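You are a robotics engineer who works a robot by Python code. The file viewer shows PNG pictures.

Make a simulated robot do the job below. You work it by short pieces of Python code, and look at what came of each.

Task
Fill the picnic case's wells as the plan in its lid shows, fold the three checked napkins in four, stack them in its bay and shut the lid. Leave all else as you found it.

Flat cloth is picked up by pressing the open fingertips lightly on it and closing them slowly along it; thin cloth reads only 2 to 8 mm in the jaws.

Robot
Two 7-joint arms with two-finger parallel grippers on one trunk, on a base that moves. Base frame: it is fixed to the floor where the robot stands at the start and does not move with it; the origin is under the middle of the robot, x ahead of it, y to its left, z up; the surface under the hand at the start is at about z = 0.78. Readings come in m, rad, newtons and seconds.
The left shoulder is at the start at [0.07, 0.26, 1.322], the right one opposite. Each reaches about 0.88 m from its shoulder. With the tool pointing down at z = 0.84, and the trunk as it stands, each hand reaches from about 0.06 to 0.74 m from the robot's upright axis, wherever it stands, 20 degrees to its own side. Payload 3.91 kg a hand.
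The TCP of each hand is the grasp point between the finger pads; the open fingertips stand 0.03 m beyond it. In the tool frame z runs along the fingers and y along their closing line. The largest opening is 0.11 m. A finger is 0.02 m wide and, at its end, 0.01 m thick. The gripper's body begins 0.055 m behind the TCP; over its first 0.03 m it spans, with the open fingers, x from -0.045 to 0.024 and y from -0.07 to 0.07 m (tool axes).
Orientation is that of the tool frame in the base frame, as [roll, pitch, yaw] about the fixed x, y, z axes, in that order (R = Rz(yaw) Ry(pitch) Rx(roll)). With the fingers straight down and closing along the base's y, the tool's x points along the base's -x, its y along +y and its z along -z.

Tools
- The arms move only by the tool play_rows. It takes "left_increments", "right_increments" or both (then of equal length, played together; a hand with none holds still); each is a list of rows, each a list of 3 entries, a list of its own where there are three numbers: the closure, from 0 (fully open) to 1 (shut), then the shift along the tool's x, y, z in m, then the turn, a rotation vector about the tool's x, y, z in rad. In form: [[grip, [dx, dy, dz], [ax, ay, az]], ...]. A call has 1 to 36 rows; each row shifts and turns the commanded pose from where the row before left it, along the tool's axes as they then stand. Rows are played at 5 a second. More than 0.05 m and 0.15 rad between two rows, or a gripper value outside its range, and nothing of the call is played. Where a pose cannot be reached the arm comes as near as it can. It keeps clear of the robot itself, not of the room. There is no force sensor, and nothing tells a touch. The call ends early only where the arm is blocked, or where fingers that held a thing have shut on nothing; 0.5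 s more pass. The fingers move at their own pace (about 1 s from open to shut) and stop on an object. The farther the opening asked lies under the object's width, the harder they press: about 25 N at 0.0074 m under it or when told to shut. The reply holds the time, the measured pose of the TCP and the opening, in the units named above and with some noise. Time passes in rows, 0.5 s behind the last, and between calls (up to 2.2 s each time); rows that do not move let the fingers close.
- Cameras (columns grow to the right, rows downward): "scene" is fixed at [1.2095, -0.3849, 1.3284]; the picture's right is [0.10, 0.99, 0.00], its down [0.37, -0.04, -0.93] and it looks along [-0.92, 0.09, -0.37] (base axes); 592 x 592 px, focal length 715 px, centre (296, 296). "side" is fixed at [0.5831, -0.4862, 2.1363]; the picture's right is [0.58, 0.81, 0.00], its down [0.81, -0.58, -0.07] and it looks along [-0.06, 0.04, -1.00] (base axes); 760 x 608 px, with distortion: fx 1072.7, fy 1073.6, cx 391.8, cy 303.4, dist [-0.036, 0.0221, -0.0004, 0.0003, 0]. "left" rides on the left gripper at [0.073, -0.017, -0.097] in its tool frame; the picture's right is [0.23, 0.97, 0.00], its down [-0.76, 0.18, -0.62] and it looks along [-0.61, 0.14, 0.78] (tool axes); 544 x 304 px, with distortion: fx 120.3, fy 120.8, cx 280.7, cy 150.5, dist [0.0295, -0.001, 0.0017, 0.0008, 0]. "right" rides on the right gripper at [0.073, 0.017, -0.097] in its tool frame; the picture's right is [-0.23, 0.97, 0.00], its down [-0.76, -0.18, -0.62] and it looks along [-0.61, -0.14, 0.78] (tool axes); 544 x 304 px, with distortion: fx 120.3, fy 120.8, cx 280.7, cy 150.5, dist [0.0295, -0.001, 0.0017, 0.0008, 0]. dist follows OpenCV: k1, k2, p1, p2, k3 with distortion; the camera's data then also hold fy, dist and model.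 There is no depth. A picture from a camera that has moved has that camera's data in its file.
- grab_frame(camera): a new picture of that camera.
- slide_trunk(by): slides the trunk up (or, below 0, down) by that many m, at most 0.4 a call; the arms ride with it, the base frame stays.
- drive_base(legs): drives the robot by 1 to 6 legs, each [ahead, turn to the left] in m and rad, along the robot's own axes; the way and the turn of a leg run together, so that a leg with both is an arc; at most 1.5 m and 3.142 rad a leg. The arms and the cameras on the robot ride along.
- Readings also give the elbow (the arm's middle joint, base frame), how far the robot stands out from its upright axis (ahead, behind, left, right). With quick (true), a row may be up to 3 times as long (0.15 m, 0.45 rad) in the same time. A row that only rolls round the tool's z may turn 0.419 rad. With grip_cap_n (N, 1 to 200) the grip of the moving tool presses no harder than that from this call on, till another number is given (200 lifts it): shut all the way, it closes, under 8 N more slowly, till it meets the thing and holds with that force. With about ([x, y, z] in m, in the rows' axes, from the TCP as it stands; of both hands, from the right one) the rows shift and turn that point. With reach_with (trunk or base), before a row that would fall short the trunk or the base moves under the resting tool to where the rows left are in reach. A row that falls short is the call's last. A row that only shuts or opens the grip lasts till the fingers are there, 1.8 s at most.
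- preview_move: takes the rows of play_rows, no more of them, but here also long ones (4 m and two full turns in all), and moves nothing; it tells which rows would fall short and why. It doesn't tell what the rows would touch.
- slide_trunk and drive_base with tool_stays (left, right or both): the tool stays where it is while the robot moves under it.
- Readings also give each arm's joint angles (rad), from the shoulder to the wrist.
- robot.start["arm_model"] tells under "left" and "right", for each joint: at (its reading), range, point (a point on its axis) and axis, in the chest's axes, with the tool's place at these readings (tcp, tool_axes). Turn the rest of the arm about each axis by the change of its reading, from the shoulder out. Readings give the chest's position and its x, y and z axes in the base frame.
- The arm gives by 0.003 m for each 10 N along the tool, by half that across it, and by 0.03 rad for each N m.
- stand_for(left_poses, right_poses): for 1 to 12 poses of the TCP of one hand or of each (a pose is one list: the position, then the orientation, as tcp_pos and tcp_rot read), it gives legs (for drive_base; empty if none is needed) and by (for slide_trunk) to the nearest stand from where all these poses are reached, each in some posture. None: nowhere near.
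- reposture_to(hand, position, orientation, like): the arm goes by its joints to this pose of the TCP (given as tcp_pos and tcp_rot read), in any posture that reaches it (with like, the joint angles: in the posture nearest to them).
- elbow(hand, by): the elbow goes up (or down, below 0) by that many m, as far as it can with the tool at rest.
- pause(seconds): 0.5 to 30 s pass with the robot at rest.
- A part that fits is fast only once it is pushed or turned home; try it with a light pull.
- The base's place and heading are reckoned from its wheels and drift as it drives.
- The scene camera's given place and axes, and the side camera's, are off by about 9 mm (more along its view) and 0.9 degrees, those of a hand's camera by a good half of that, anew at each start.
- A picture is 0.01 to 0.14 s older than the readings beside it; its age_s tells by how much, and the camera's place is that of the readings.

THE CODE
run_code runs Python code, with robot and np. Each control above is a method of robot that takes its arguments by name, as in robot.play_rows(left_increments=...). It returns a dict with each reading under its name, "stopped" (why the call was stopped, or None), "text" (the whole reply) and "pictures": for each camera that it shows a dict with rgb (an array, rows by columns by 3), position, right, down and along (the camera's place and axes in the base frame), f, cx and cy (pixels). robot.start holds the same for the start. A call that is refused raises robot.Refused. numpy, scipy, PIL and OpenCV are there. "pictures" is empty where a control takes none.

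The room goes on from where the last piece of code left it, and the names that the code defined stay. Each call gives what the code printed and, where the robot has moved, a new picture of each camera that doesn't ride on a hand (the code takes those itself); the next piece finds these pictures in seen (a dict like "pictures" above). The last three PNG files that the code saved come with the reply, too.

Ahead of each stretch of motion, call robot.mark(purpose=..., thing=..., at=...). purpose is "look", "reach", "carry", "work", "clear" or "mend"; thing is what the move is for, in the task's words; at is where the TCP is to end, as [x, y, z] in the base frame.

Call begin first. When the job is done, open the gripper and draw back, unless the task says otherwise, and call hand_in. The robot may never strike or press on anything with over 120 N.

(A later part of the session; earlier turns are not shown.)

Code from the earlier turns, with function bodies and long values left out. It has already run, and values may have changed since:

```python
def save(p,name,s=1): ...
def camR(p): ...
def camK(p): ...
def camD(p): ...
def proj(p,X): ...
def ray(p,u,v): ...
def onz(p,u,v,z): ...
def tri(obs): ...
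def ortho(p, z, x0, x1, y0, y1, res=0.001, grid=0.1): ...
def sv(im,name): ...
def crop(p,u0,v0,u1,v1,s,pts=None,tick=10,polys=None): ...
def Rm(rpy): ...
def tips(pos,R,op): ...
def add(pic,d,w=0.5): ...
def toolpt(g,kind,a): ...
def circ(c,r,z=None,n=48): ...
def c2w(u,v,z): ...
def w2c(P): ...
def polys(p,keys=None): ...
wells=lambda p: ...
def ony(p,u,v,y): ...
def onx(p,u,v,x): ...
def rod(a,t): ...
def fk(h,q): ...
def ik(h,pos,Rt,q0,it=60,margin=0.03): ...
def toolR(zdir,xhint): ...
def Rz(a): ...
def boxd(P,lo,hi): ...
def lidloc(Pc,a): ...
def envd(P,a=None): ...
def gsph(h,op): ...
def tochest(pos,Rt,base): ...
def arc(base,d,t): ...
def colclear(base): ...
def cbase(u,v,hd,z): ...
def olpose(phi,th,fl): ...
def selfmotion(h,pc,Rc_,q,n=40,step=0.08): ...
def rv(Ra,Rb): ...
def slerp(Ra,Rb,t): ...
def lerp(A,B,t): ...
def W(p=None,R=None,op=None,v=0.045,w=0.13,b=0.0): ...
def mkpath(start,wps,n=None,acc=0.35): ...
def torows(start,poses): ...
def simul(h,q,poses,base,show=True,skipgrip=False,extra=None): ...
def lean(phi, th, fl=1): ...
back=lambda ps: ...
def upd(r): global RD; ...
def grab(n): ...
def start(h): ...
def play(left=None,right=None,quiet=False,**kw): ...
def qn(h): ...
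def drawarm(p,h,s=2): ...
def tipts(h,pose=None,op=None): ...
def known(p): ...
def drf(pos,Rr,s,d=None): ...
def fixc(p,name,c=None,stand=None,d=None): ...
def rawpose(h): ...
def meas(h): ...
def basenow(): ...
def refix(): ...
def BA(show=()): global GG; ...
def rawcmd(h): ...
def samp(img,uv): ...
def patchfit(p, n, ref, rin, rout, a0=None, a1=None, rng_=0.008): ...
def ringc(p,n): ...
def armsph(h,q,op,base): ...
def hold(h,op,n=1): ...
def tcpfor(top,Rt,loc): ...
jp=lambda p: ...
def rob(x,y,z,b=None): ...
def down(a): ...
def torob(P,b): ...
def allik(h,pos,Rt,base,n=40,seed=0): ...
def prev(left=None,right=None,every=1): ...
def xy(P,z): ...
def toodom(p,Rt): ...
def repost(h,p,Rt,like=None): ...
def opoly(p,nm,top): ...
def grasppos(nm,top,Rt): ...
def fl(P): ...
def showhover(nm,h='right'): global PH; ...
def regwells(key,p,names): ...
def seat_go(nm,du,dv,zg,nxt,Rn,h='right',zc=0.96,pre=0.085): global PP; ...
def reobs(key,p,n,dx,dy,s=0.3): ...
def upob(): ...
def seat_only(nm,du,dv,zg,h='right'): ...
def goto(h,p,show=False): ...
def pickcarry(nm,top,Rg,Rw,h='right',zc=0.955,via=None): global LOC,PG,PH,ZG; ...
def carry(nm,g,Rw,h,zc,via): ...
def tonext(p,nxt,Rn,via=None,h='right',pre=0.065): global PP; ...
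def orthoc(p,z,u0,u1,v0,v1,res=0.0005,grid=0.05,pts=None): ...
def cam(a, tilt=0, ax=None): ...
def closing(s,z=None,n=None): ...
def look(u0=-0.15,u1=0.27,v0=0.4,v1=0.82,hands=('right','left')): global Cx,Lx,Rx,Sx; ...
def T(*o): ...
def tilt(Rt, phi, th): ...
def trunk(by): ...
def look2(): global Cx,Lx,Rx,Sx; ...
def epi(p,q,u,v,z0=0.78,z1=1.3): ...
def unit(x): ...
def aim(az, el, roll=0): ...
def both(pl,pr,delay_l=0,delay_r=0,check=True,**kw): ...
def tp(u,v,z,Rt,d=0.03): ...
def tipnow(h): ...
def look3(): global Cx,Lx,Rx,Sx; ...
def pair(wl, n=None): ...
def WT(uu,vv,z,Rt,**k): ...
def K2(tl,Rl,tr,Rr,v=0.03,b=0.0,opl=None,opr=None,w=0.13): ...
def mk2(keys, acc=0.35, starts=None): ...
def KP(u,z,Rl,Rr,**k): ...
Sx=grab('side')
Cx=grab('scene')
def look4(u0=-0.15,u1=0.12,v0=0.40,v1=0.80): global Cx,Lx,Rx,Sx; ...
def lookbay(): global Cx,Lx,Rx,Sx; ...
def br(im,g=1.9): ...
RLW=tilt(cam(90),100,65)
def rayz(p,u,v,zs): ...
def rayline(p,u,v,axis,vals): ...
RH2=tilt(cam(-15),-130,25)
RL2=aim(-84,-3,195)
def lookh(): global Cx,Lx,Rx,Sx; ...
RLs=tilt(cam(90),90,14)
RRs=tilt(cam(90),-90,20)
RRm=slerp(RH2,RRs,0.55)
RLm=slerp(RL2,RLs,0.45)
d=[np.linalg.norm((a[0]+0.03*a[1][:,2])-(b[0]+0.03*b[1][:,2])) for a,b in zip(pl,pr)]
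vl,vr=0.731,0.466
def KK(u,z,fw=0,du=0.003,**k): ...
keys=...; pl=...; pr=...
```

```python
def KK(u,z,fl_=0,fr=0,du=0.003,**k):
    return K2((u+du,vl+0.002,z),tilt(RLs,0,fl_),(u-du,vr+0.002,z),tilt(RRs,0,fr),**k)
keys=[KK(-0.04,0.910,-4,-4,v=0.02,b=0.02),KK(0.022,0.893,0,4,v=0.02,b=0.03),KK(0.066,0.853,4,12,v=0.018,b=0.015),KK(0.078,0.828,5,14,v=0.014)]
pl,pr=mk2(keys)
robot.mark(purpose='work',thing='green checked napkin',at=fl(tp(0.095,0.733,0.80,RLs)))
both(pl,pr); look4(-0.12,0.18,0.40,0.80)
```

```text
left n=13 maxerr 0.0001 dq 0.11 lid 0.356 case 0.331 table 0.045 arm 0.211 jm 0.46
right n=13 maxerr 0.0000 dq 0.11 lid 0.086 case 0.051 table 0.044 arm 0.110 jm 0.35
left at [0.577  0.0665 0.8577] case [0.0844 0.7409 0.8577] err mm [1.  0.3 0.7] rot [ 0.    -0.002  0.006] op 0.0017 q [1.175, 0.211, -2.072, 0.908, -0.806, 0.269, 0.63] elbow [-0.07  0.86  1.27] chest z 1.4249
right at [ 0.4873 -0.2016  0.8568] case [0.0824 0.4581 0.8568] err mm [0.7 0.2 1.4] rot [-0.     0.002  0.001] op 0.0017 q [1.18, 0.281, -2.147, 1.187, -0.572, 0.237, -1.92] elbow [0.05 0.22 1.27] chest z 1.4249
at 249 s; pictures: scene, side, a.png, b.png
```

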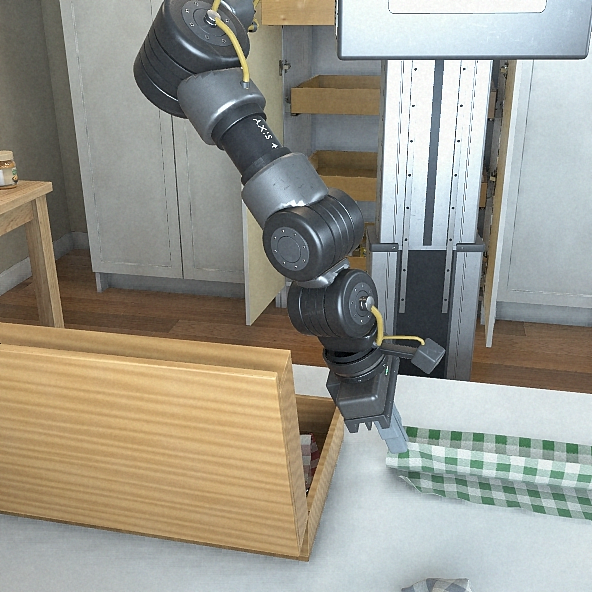

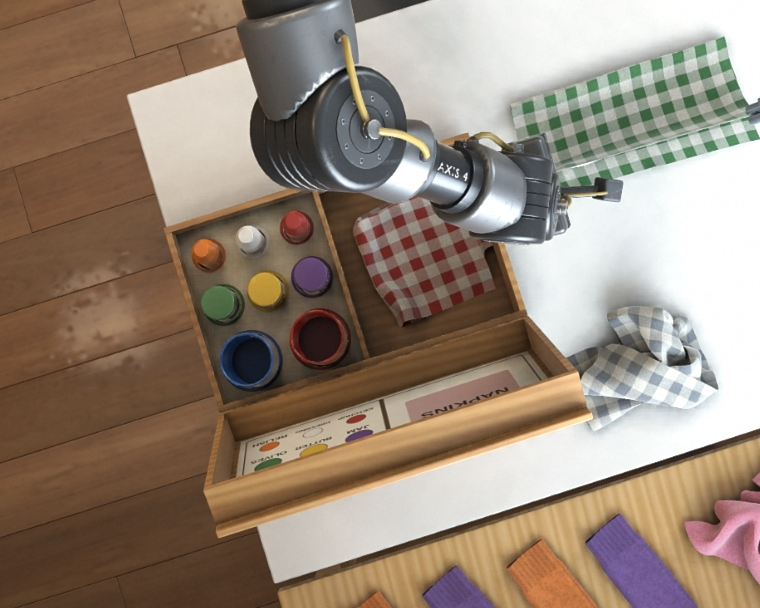

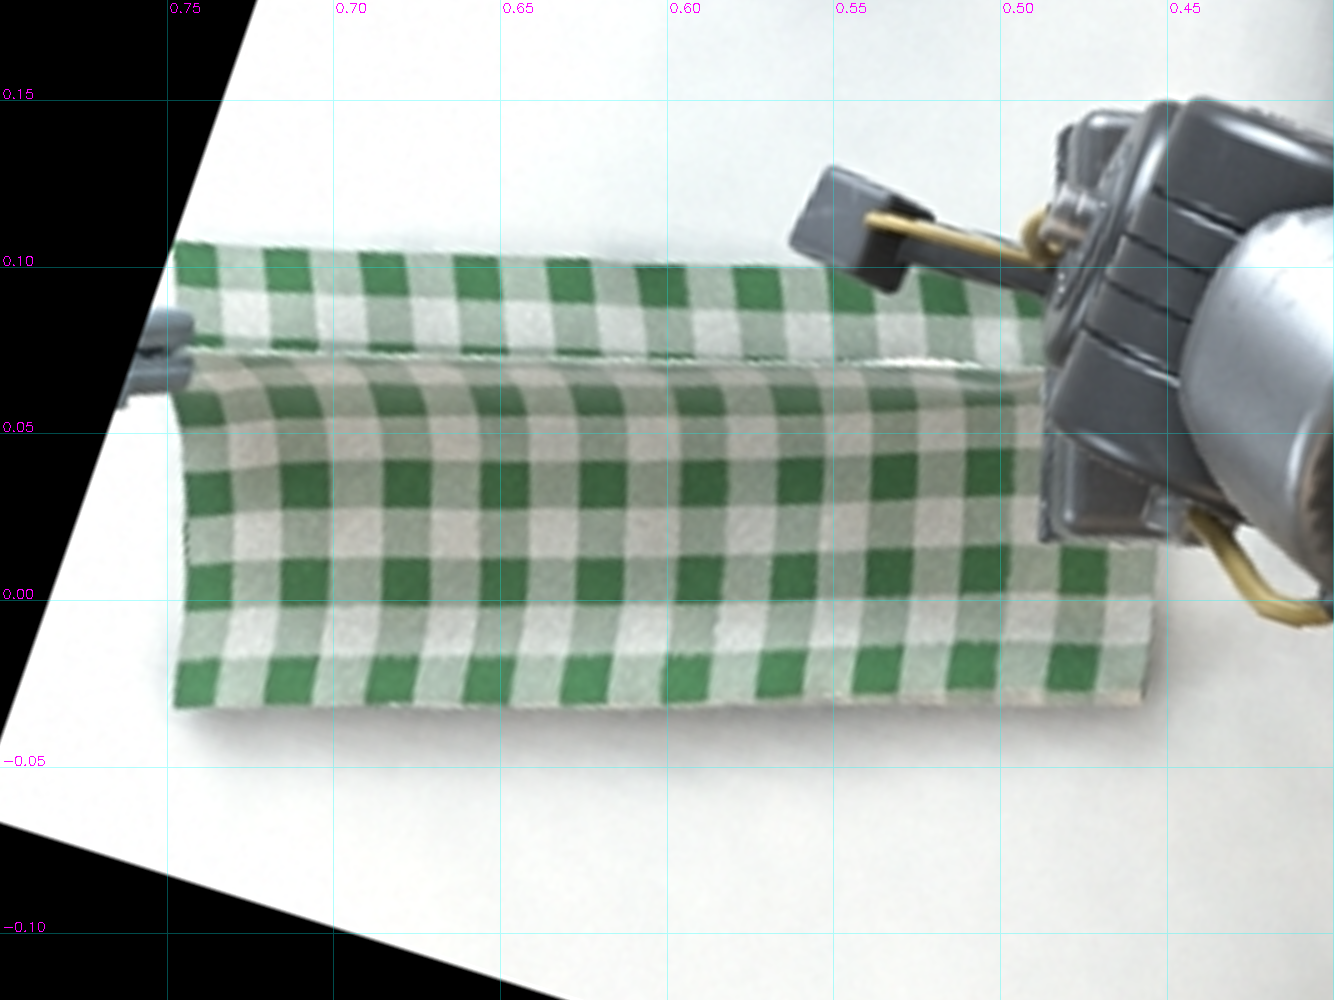

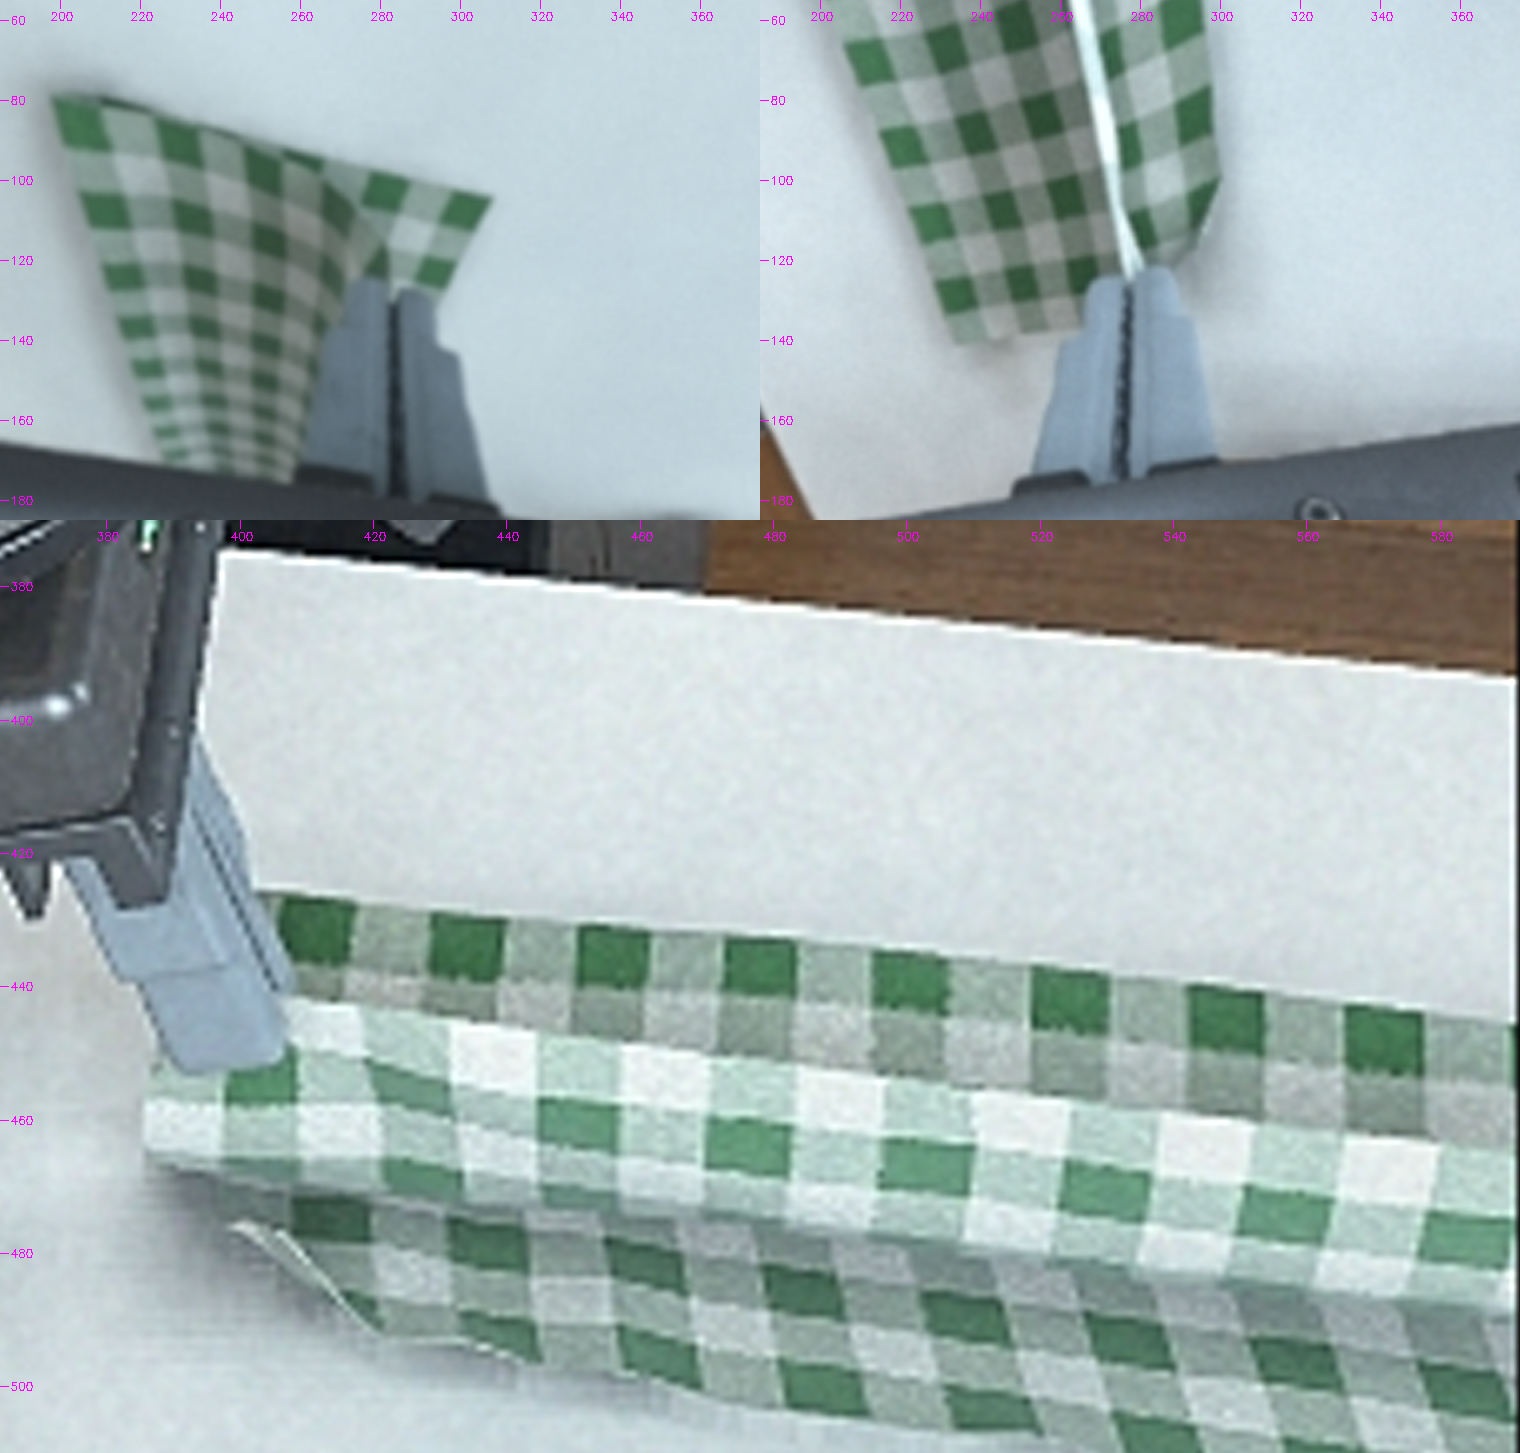

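```python
pl,pr=mk2([KK(0.092,0.812,5,14,v=0.012,b=0.008),KK(0.100,0.797,5,14,v=0.01)])
both(pl,pr)
a,b=start('left'),start('right')
robot.mark(purpose='clear',thing='green checked napkin',at=fl(tp(0.13,0.76,0.88,RLs)))
pl0=[(a[0],a[1],o) for o in (0.014,0.03)]; pr0=[(b[0],b[1],o) for o in (0.014,0.03)]
pl,pr=mk2([K2((0.108,0.737,0.825),None,(0.102,0.466,0.825),None,v=0.015,b=0.012),K2((0.12,0.76,0.88),cam(90),(0.085,0.47,0.88),tilt(cam(65),-90,10),v=0.03,opr=0.045)],starts=dict(left=pl0[-1],right=pr0[-1]))
both(pl0+pl,pr0+pr); look4(-0.12,0.18,0.40,0.80)
```

```text
left n=4 maxerr 0.0002 dq 0.11 lid 0.344 case 0.324 table 0.014 arm 0.180 jm 0.37
right n=4 maxerr 0.0000 dq 0.07 lid 0.056 case 0.021 table 0.013 arm 0.078 jm 0.38
left at [0.5983 0.0596 0.827 ] case [0.1067 0.7409 0.827 ] err mm [1.3 0.2 1. ] rot [ 0.    -0.     0.006] op 0.0017 q [1.084, 0.031, -2.201, 0.489, -0.759, 0.51, 0.555] elbow [-0.07  0.8   1.23] chest z 1.4249
right at [ 0.5079 -0.2088  0.8257] case [0.1043 0.4577 0.8257] err mm [ 0.4 -0.2  1.3] rot [-0.001  0.002  0.001] op 0.0017 q [1.115, 0.197, -2.182, 0.937, -0.546, 0.368, -1.981] elbow [0.04 0.25 1.24] chest z 1.4249
left n=9 maxerr 0.0001 dq 0.10 lid 0.344 case 0.324 table 0.013 arm 0.180 jm 0.37
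right n=9 maxerr 0.0002 dq 0.16 lid 0.056 case 0.021 table 0.009 arm 0.078 jm 0.38
left at [0.618  0.0743 0.9116] case [0.1209 0.761  0.9116] err mm [1.2 0.7 1.6] rot [ 0.    -0.002 -0.   ] op 0.0296 q [1.3, 0.176, -2.075, 1.002, -0.965, 0.052, 0.719] elbow [-0.05  0.85  1.31] chest z 1.4249
right at [ 0.4928 -0.1968  0.9105] case [0.0862 0.4644 0.9105] err mm [ 1.  -0.7  1. ] rot [0.002 0.002 0.003] op 0.0447 q [1.272, 0.291, -2.04, 1.477, -0.813, -0.195, -1.365] elbow [0.06 0.22 1.3 ] chest z 1.4249
at 253 s; pictures: scene, side, a.png, b.png
```

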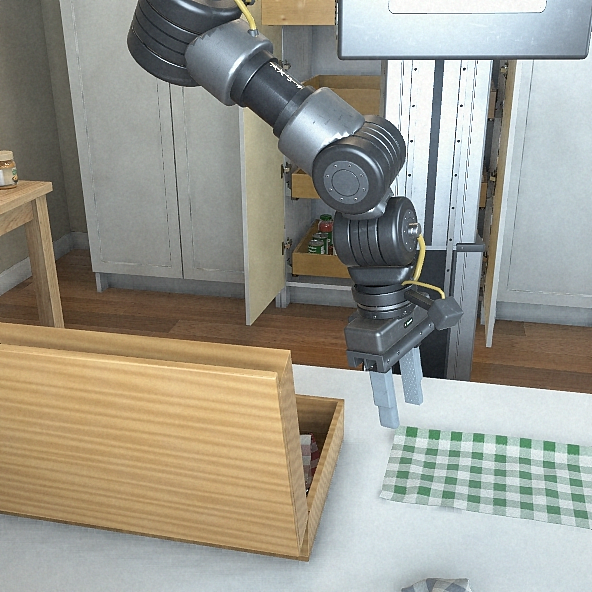

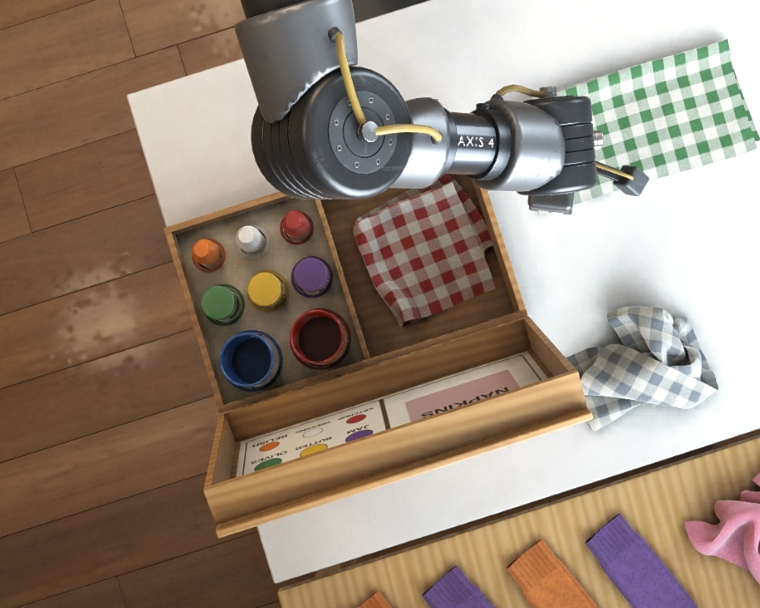

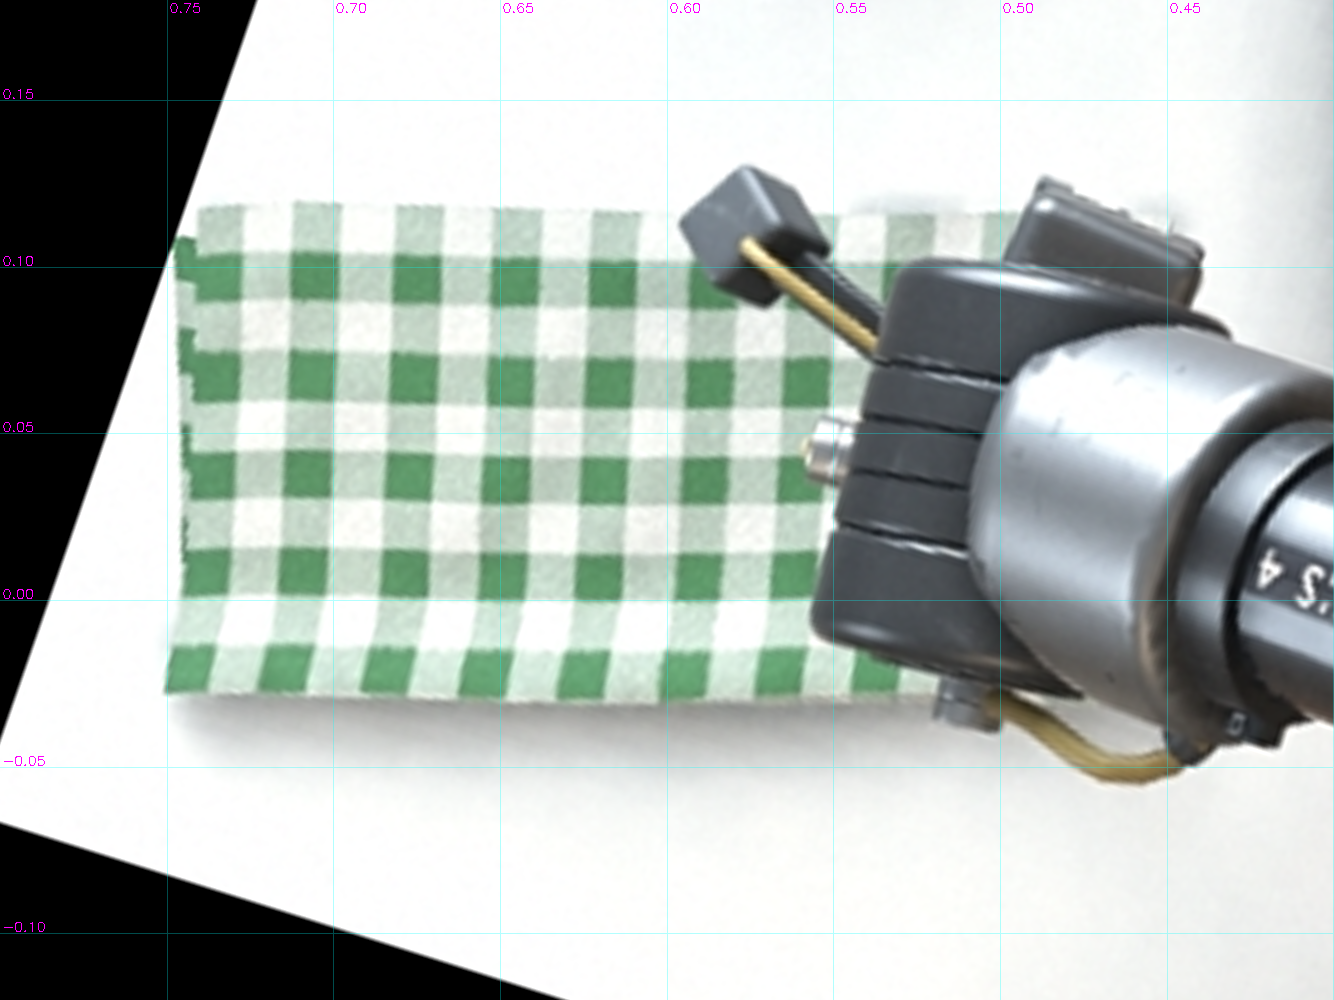

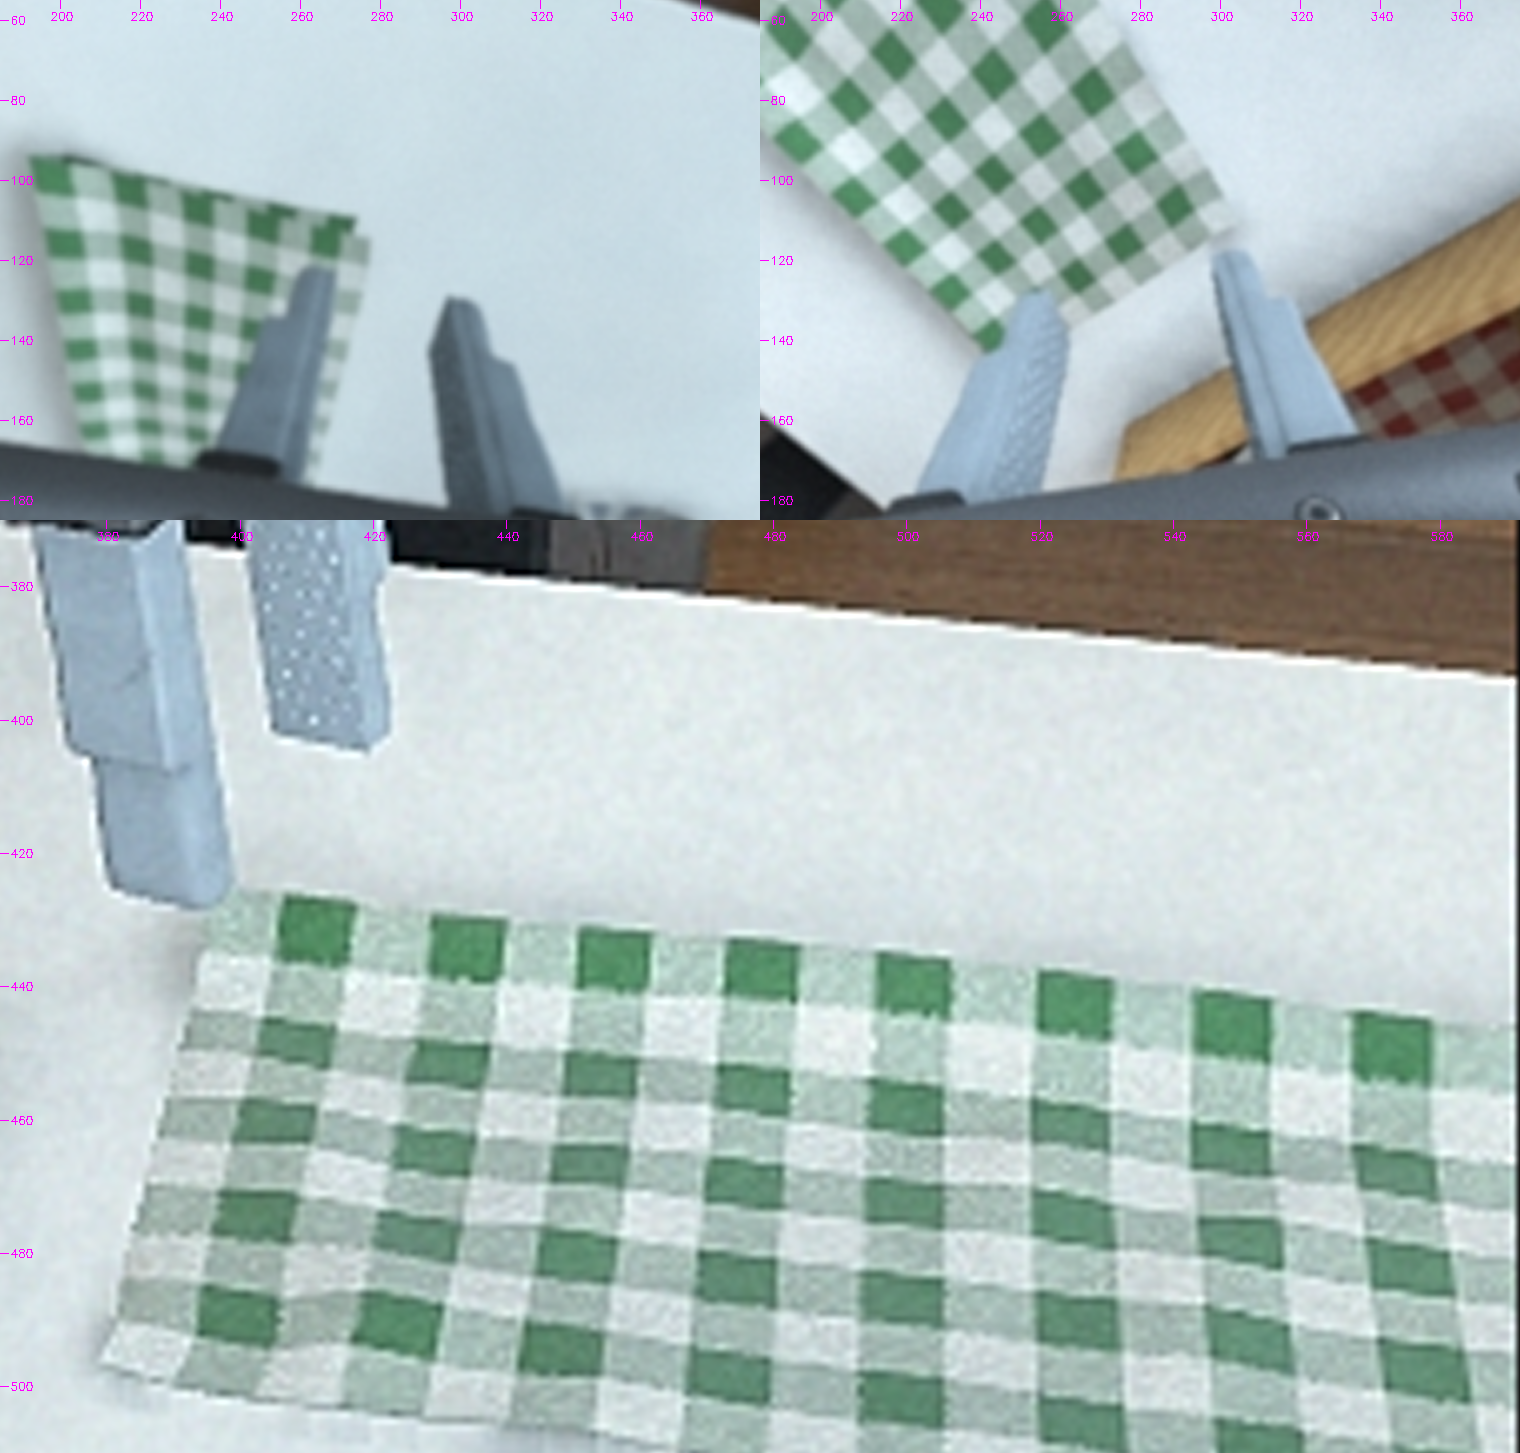

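```python
RS=tilt(cam(0),180,7)
TA=np.array([0.179,0.336,0.7865])
pr=mkpath(start('right'),[WT(0.14,0.37,0.895,slerp(start('right')[1],RS,0.8),op=0.04,b=0.03),WT(0.176,0.336,0.85,RS,v=0.03,b=0.02),WT(0.179,0.336,0.80,RS,v=0.02),WT(*TA,RS,v=0.006)])
pl=mkpath(start('left'),[WT(0.08,0.78,0.95,RLW,op=0.03,v=0.03)])
robot.mark(purpose='mend',thing='red checked napkin',at=fl(tp(*TA,RS)))
both(pl,pr); print(tipnow('right')); lookbay()
```

```text
left n=16 maxerr 0.0001 dq 0.13 lid 0.359 case 0.354 table 0.101 arm 0.233 jm 0.51
right n=16 maxerr 0.0002 dq 0.11 lid -0.001 case -0.034 table 0.005 arm 0.066 jm 0.50
left at [0.5904 0.1326 0.9642] case [0.0766 0.8078 0.9642] err mm [1.5 0.6 1.5] rot [ 0.003  0.004 -0.001] op 0.0296 q [1.023, 0.667, -1.737, 1.021, -0.394, 0.93, 0.408] elbow [-0.17  1.    1.26] chest z 1.425
right at [ 0.5383 -0.3462  0.8212] case [0.1759 0.3366 0.8212] err mm [0.7 0.3 4.9] rot [ 0.001 -0.001  0.003] op 0.0394 q [1.061, 0.346, -1.925, 0.97, -0.794, -0.209, -0.719] elbow [0.03 0.2  1.24] chest z 1.425
[0.17954762 0.33658688 0.79141938]
at 258 s; pictures: scene, side, a.png, b.png
```

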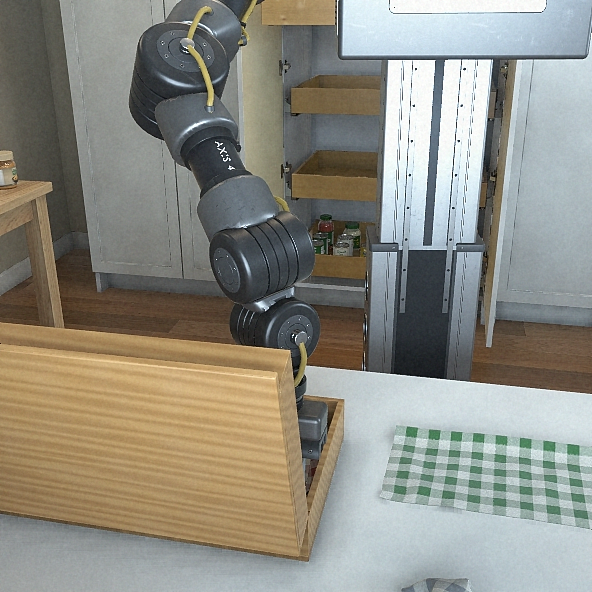

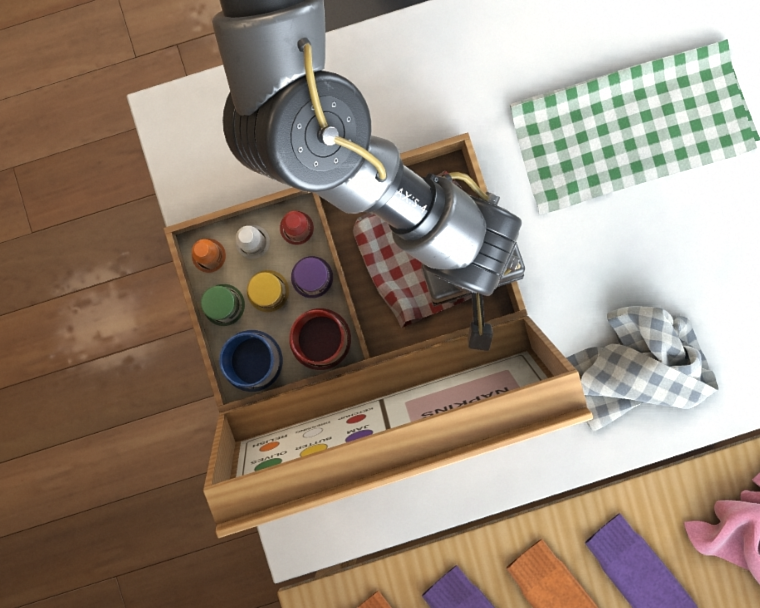

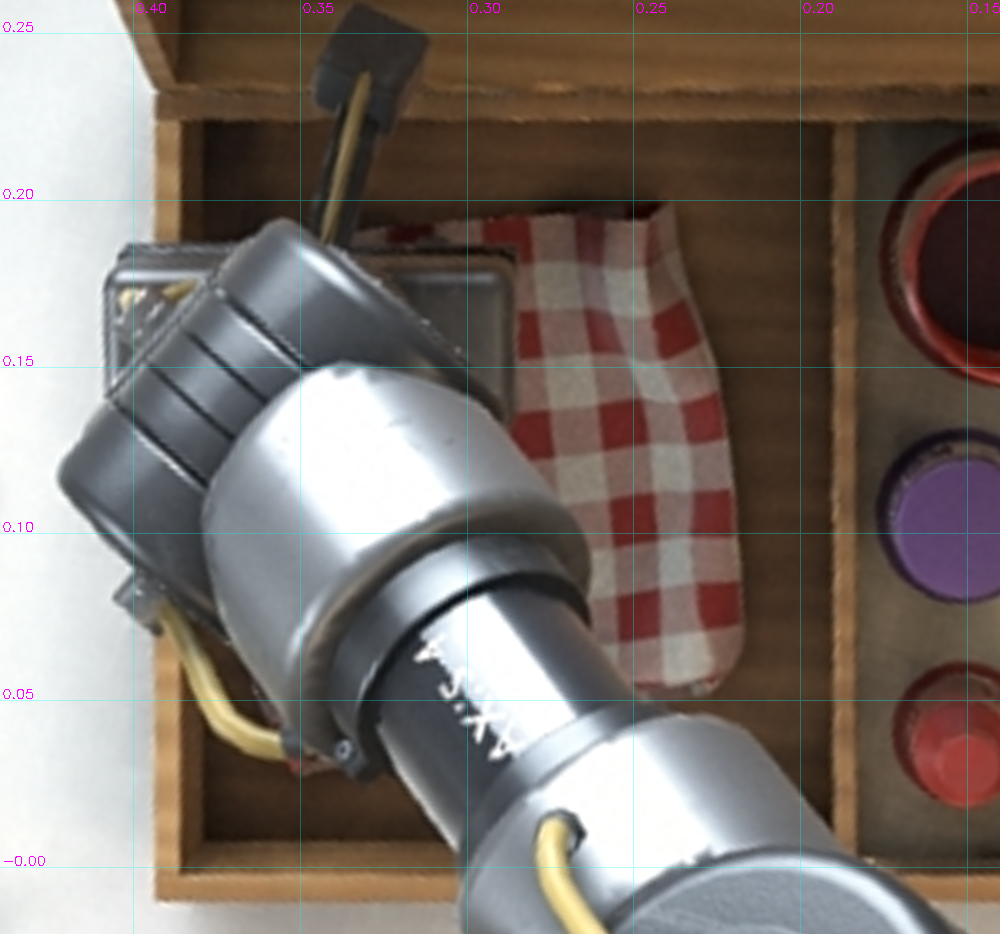

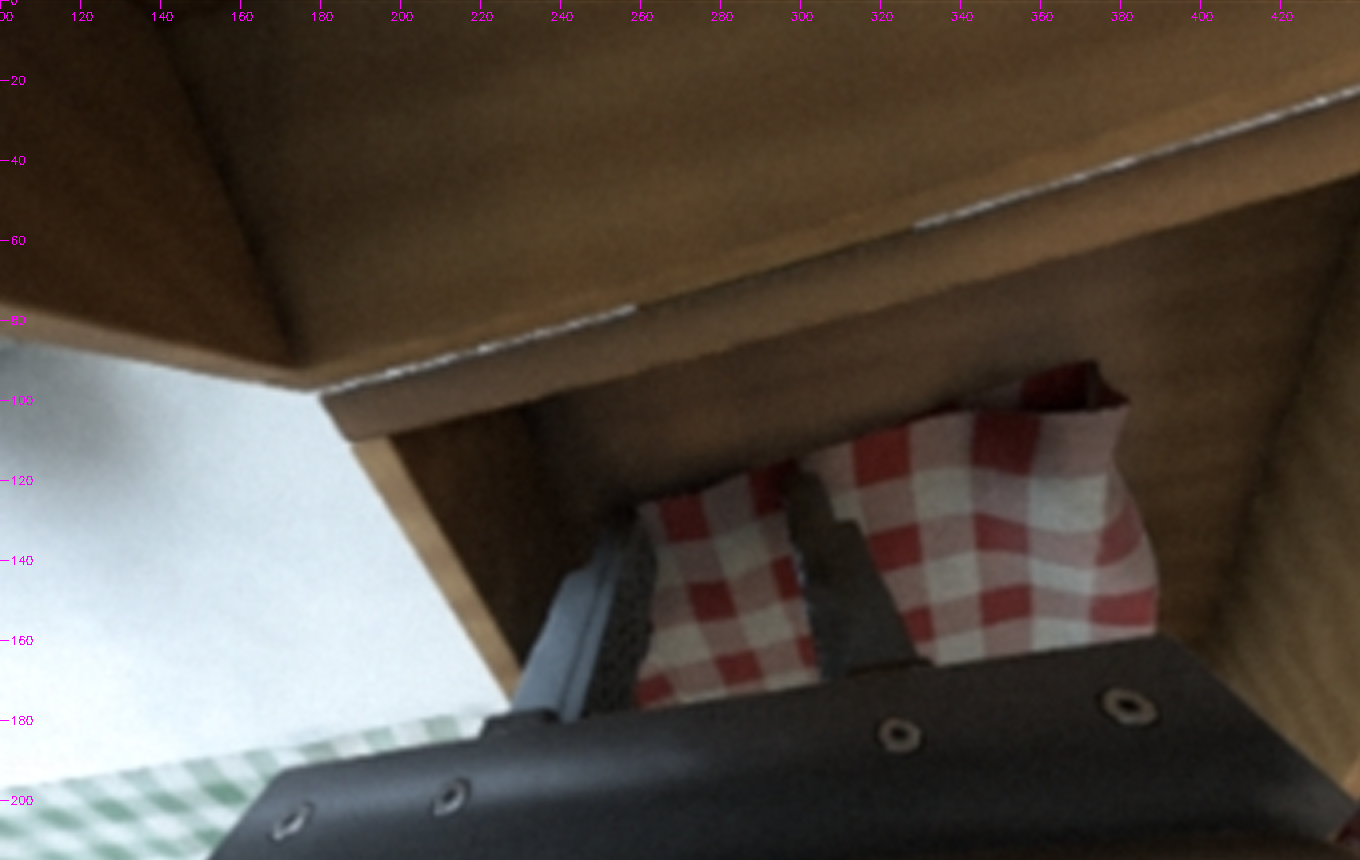

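```python
s=start('right')
play(right=[(s[0],s[1],o) for o in list(np.arange(0.035,0.011,-0.005))+[0.0,0.0]])
if meas('right')[2]>0.001:
    p=mkpath(start('right'),[WT(0.172,0.335,0.83,RS,v=0.012,b=0.015),WT(0.13,0.33,0.95,RS,v=0.028)])
    goto('right',p)
lookbay()
```

```text
right at [ 0.5388 -0.3465  0.8212] case [0.1765 0.3364 0.8212] err mm [1.2 0.  4.9] rot [ 0.002 -0.     0.   ] op 0.0061 q [1.063, 0.347, -1.925, 0.972, -0.792, -0.209, -0.723] elbow [0.03 0.2  1.24] chest z 1.425
right n=9 maxerr 0.0002 dq 0.12 lid 0.004 case -0.032 table 0.016 arm 0.071 jm 0.31
right at [ 0.4897 -0.3385  0.9809] case [0.1273 0.3288 0.9809] err mm [ 0.5 -1.5  1.1] rot [ 0.002 -0.     0.   ] op 0.0055 q [1.316, 0.593, -1.827, 1.698, -1.157, -0.374, -0.307] elbow [0.05 0.11 1.33] chest z 1.4247
at 267 s; pictures: scene, side, a.png, b.png
```

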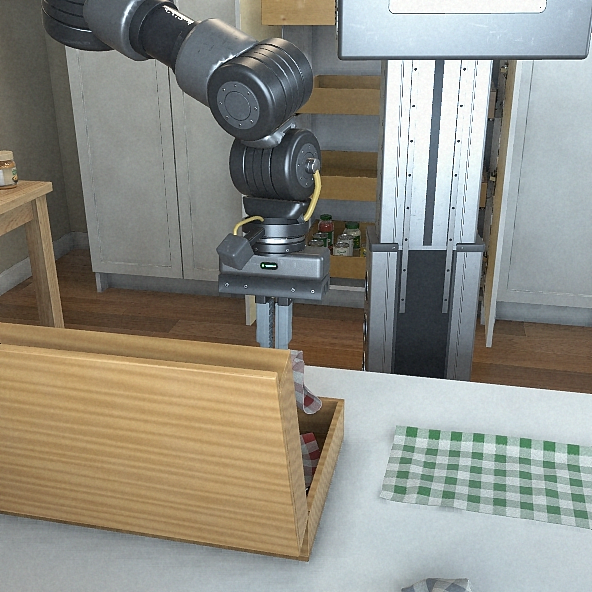

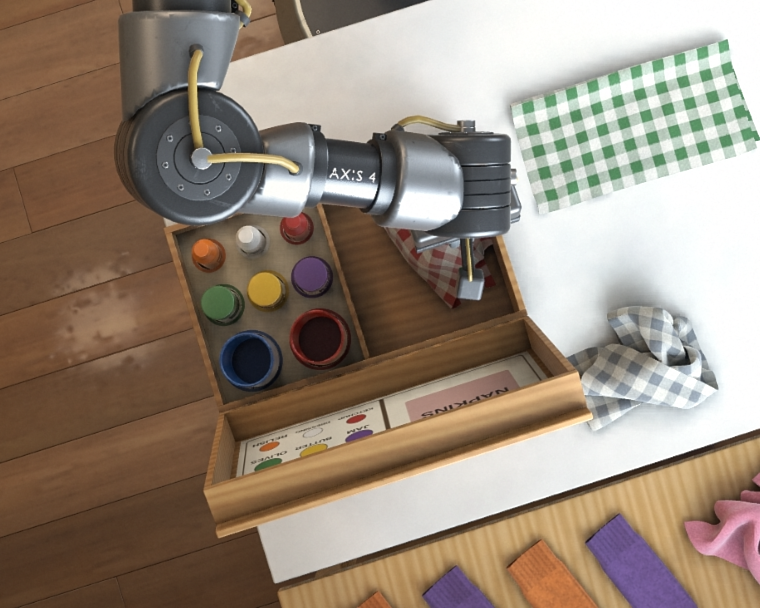

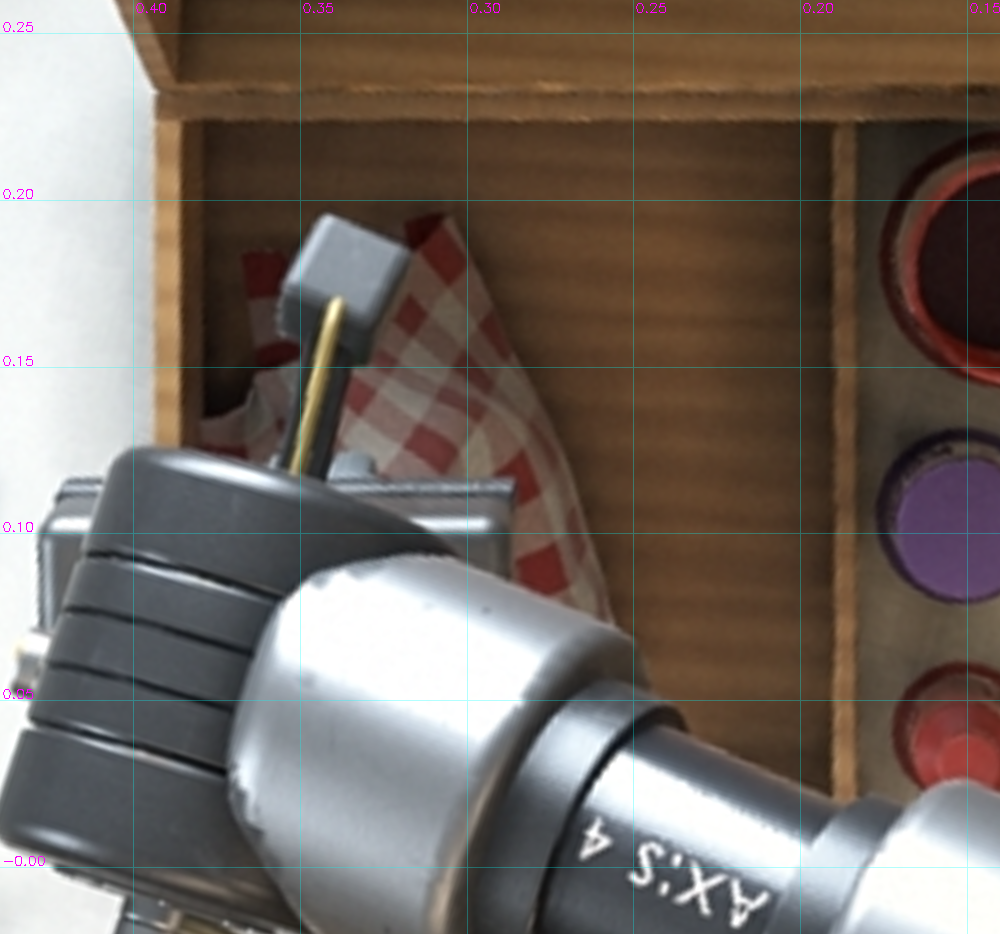

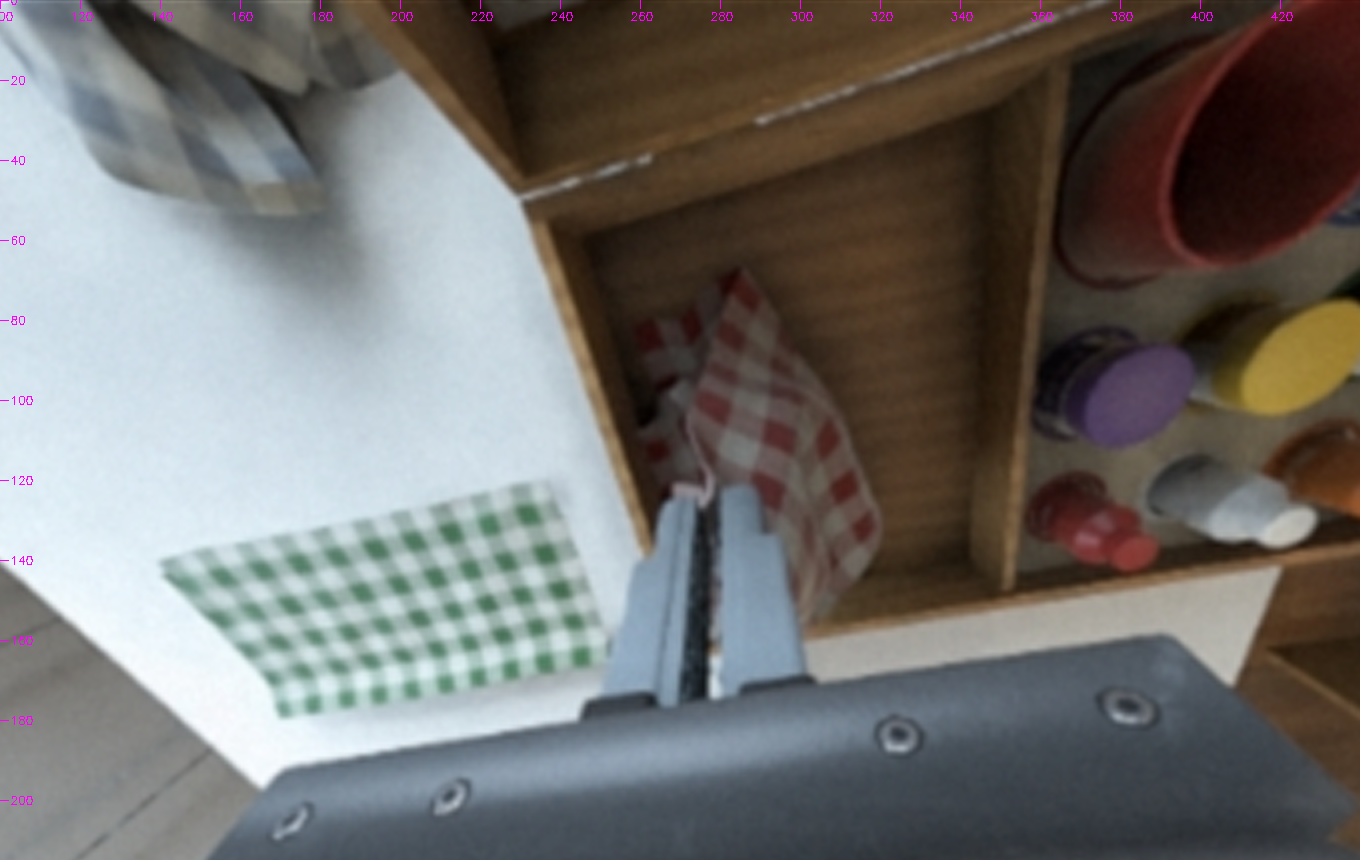

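```python
RH3=tilt(cam(0),-130,22)
p=mkpath(start('right'),[WT(0.11,0.34,1.15,slerp(RS,RH3,0.5),v=0.035,b=0.06),WT(0.07,0.565,1.215,RH3,v=0.028)])
robot.mark(purpose='mend',thing='red checked napkin',at=fl(p[-1][0]))
goto('right',p+[p[-1]]*2); lookh()
```

```text
right n=17 maxerr 0.0000 dq 0.09 lid 0.105 case 0.124 table 0.183 arm 0.187 jm 0.08
right at [ 0.4994 -0.1044  1.2444] case [0.0638 0.5543 1.2444] err mm [ 0.3 -2.3  1.6] rot [0.005 0.001 0.003] op 0.0029 q [1.887, 0.211, -1.73, 2.03, -1.189, -0.117, 0.454] elbow [0.07 0.26 1.54] chest z 1.4245
at 271 s; pictures: scene, side, a.png, b.png
```

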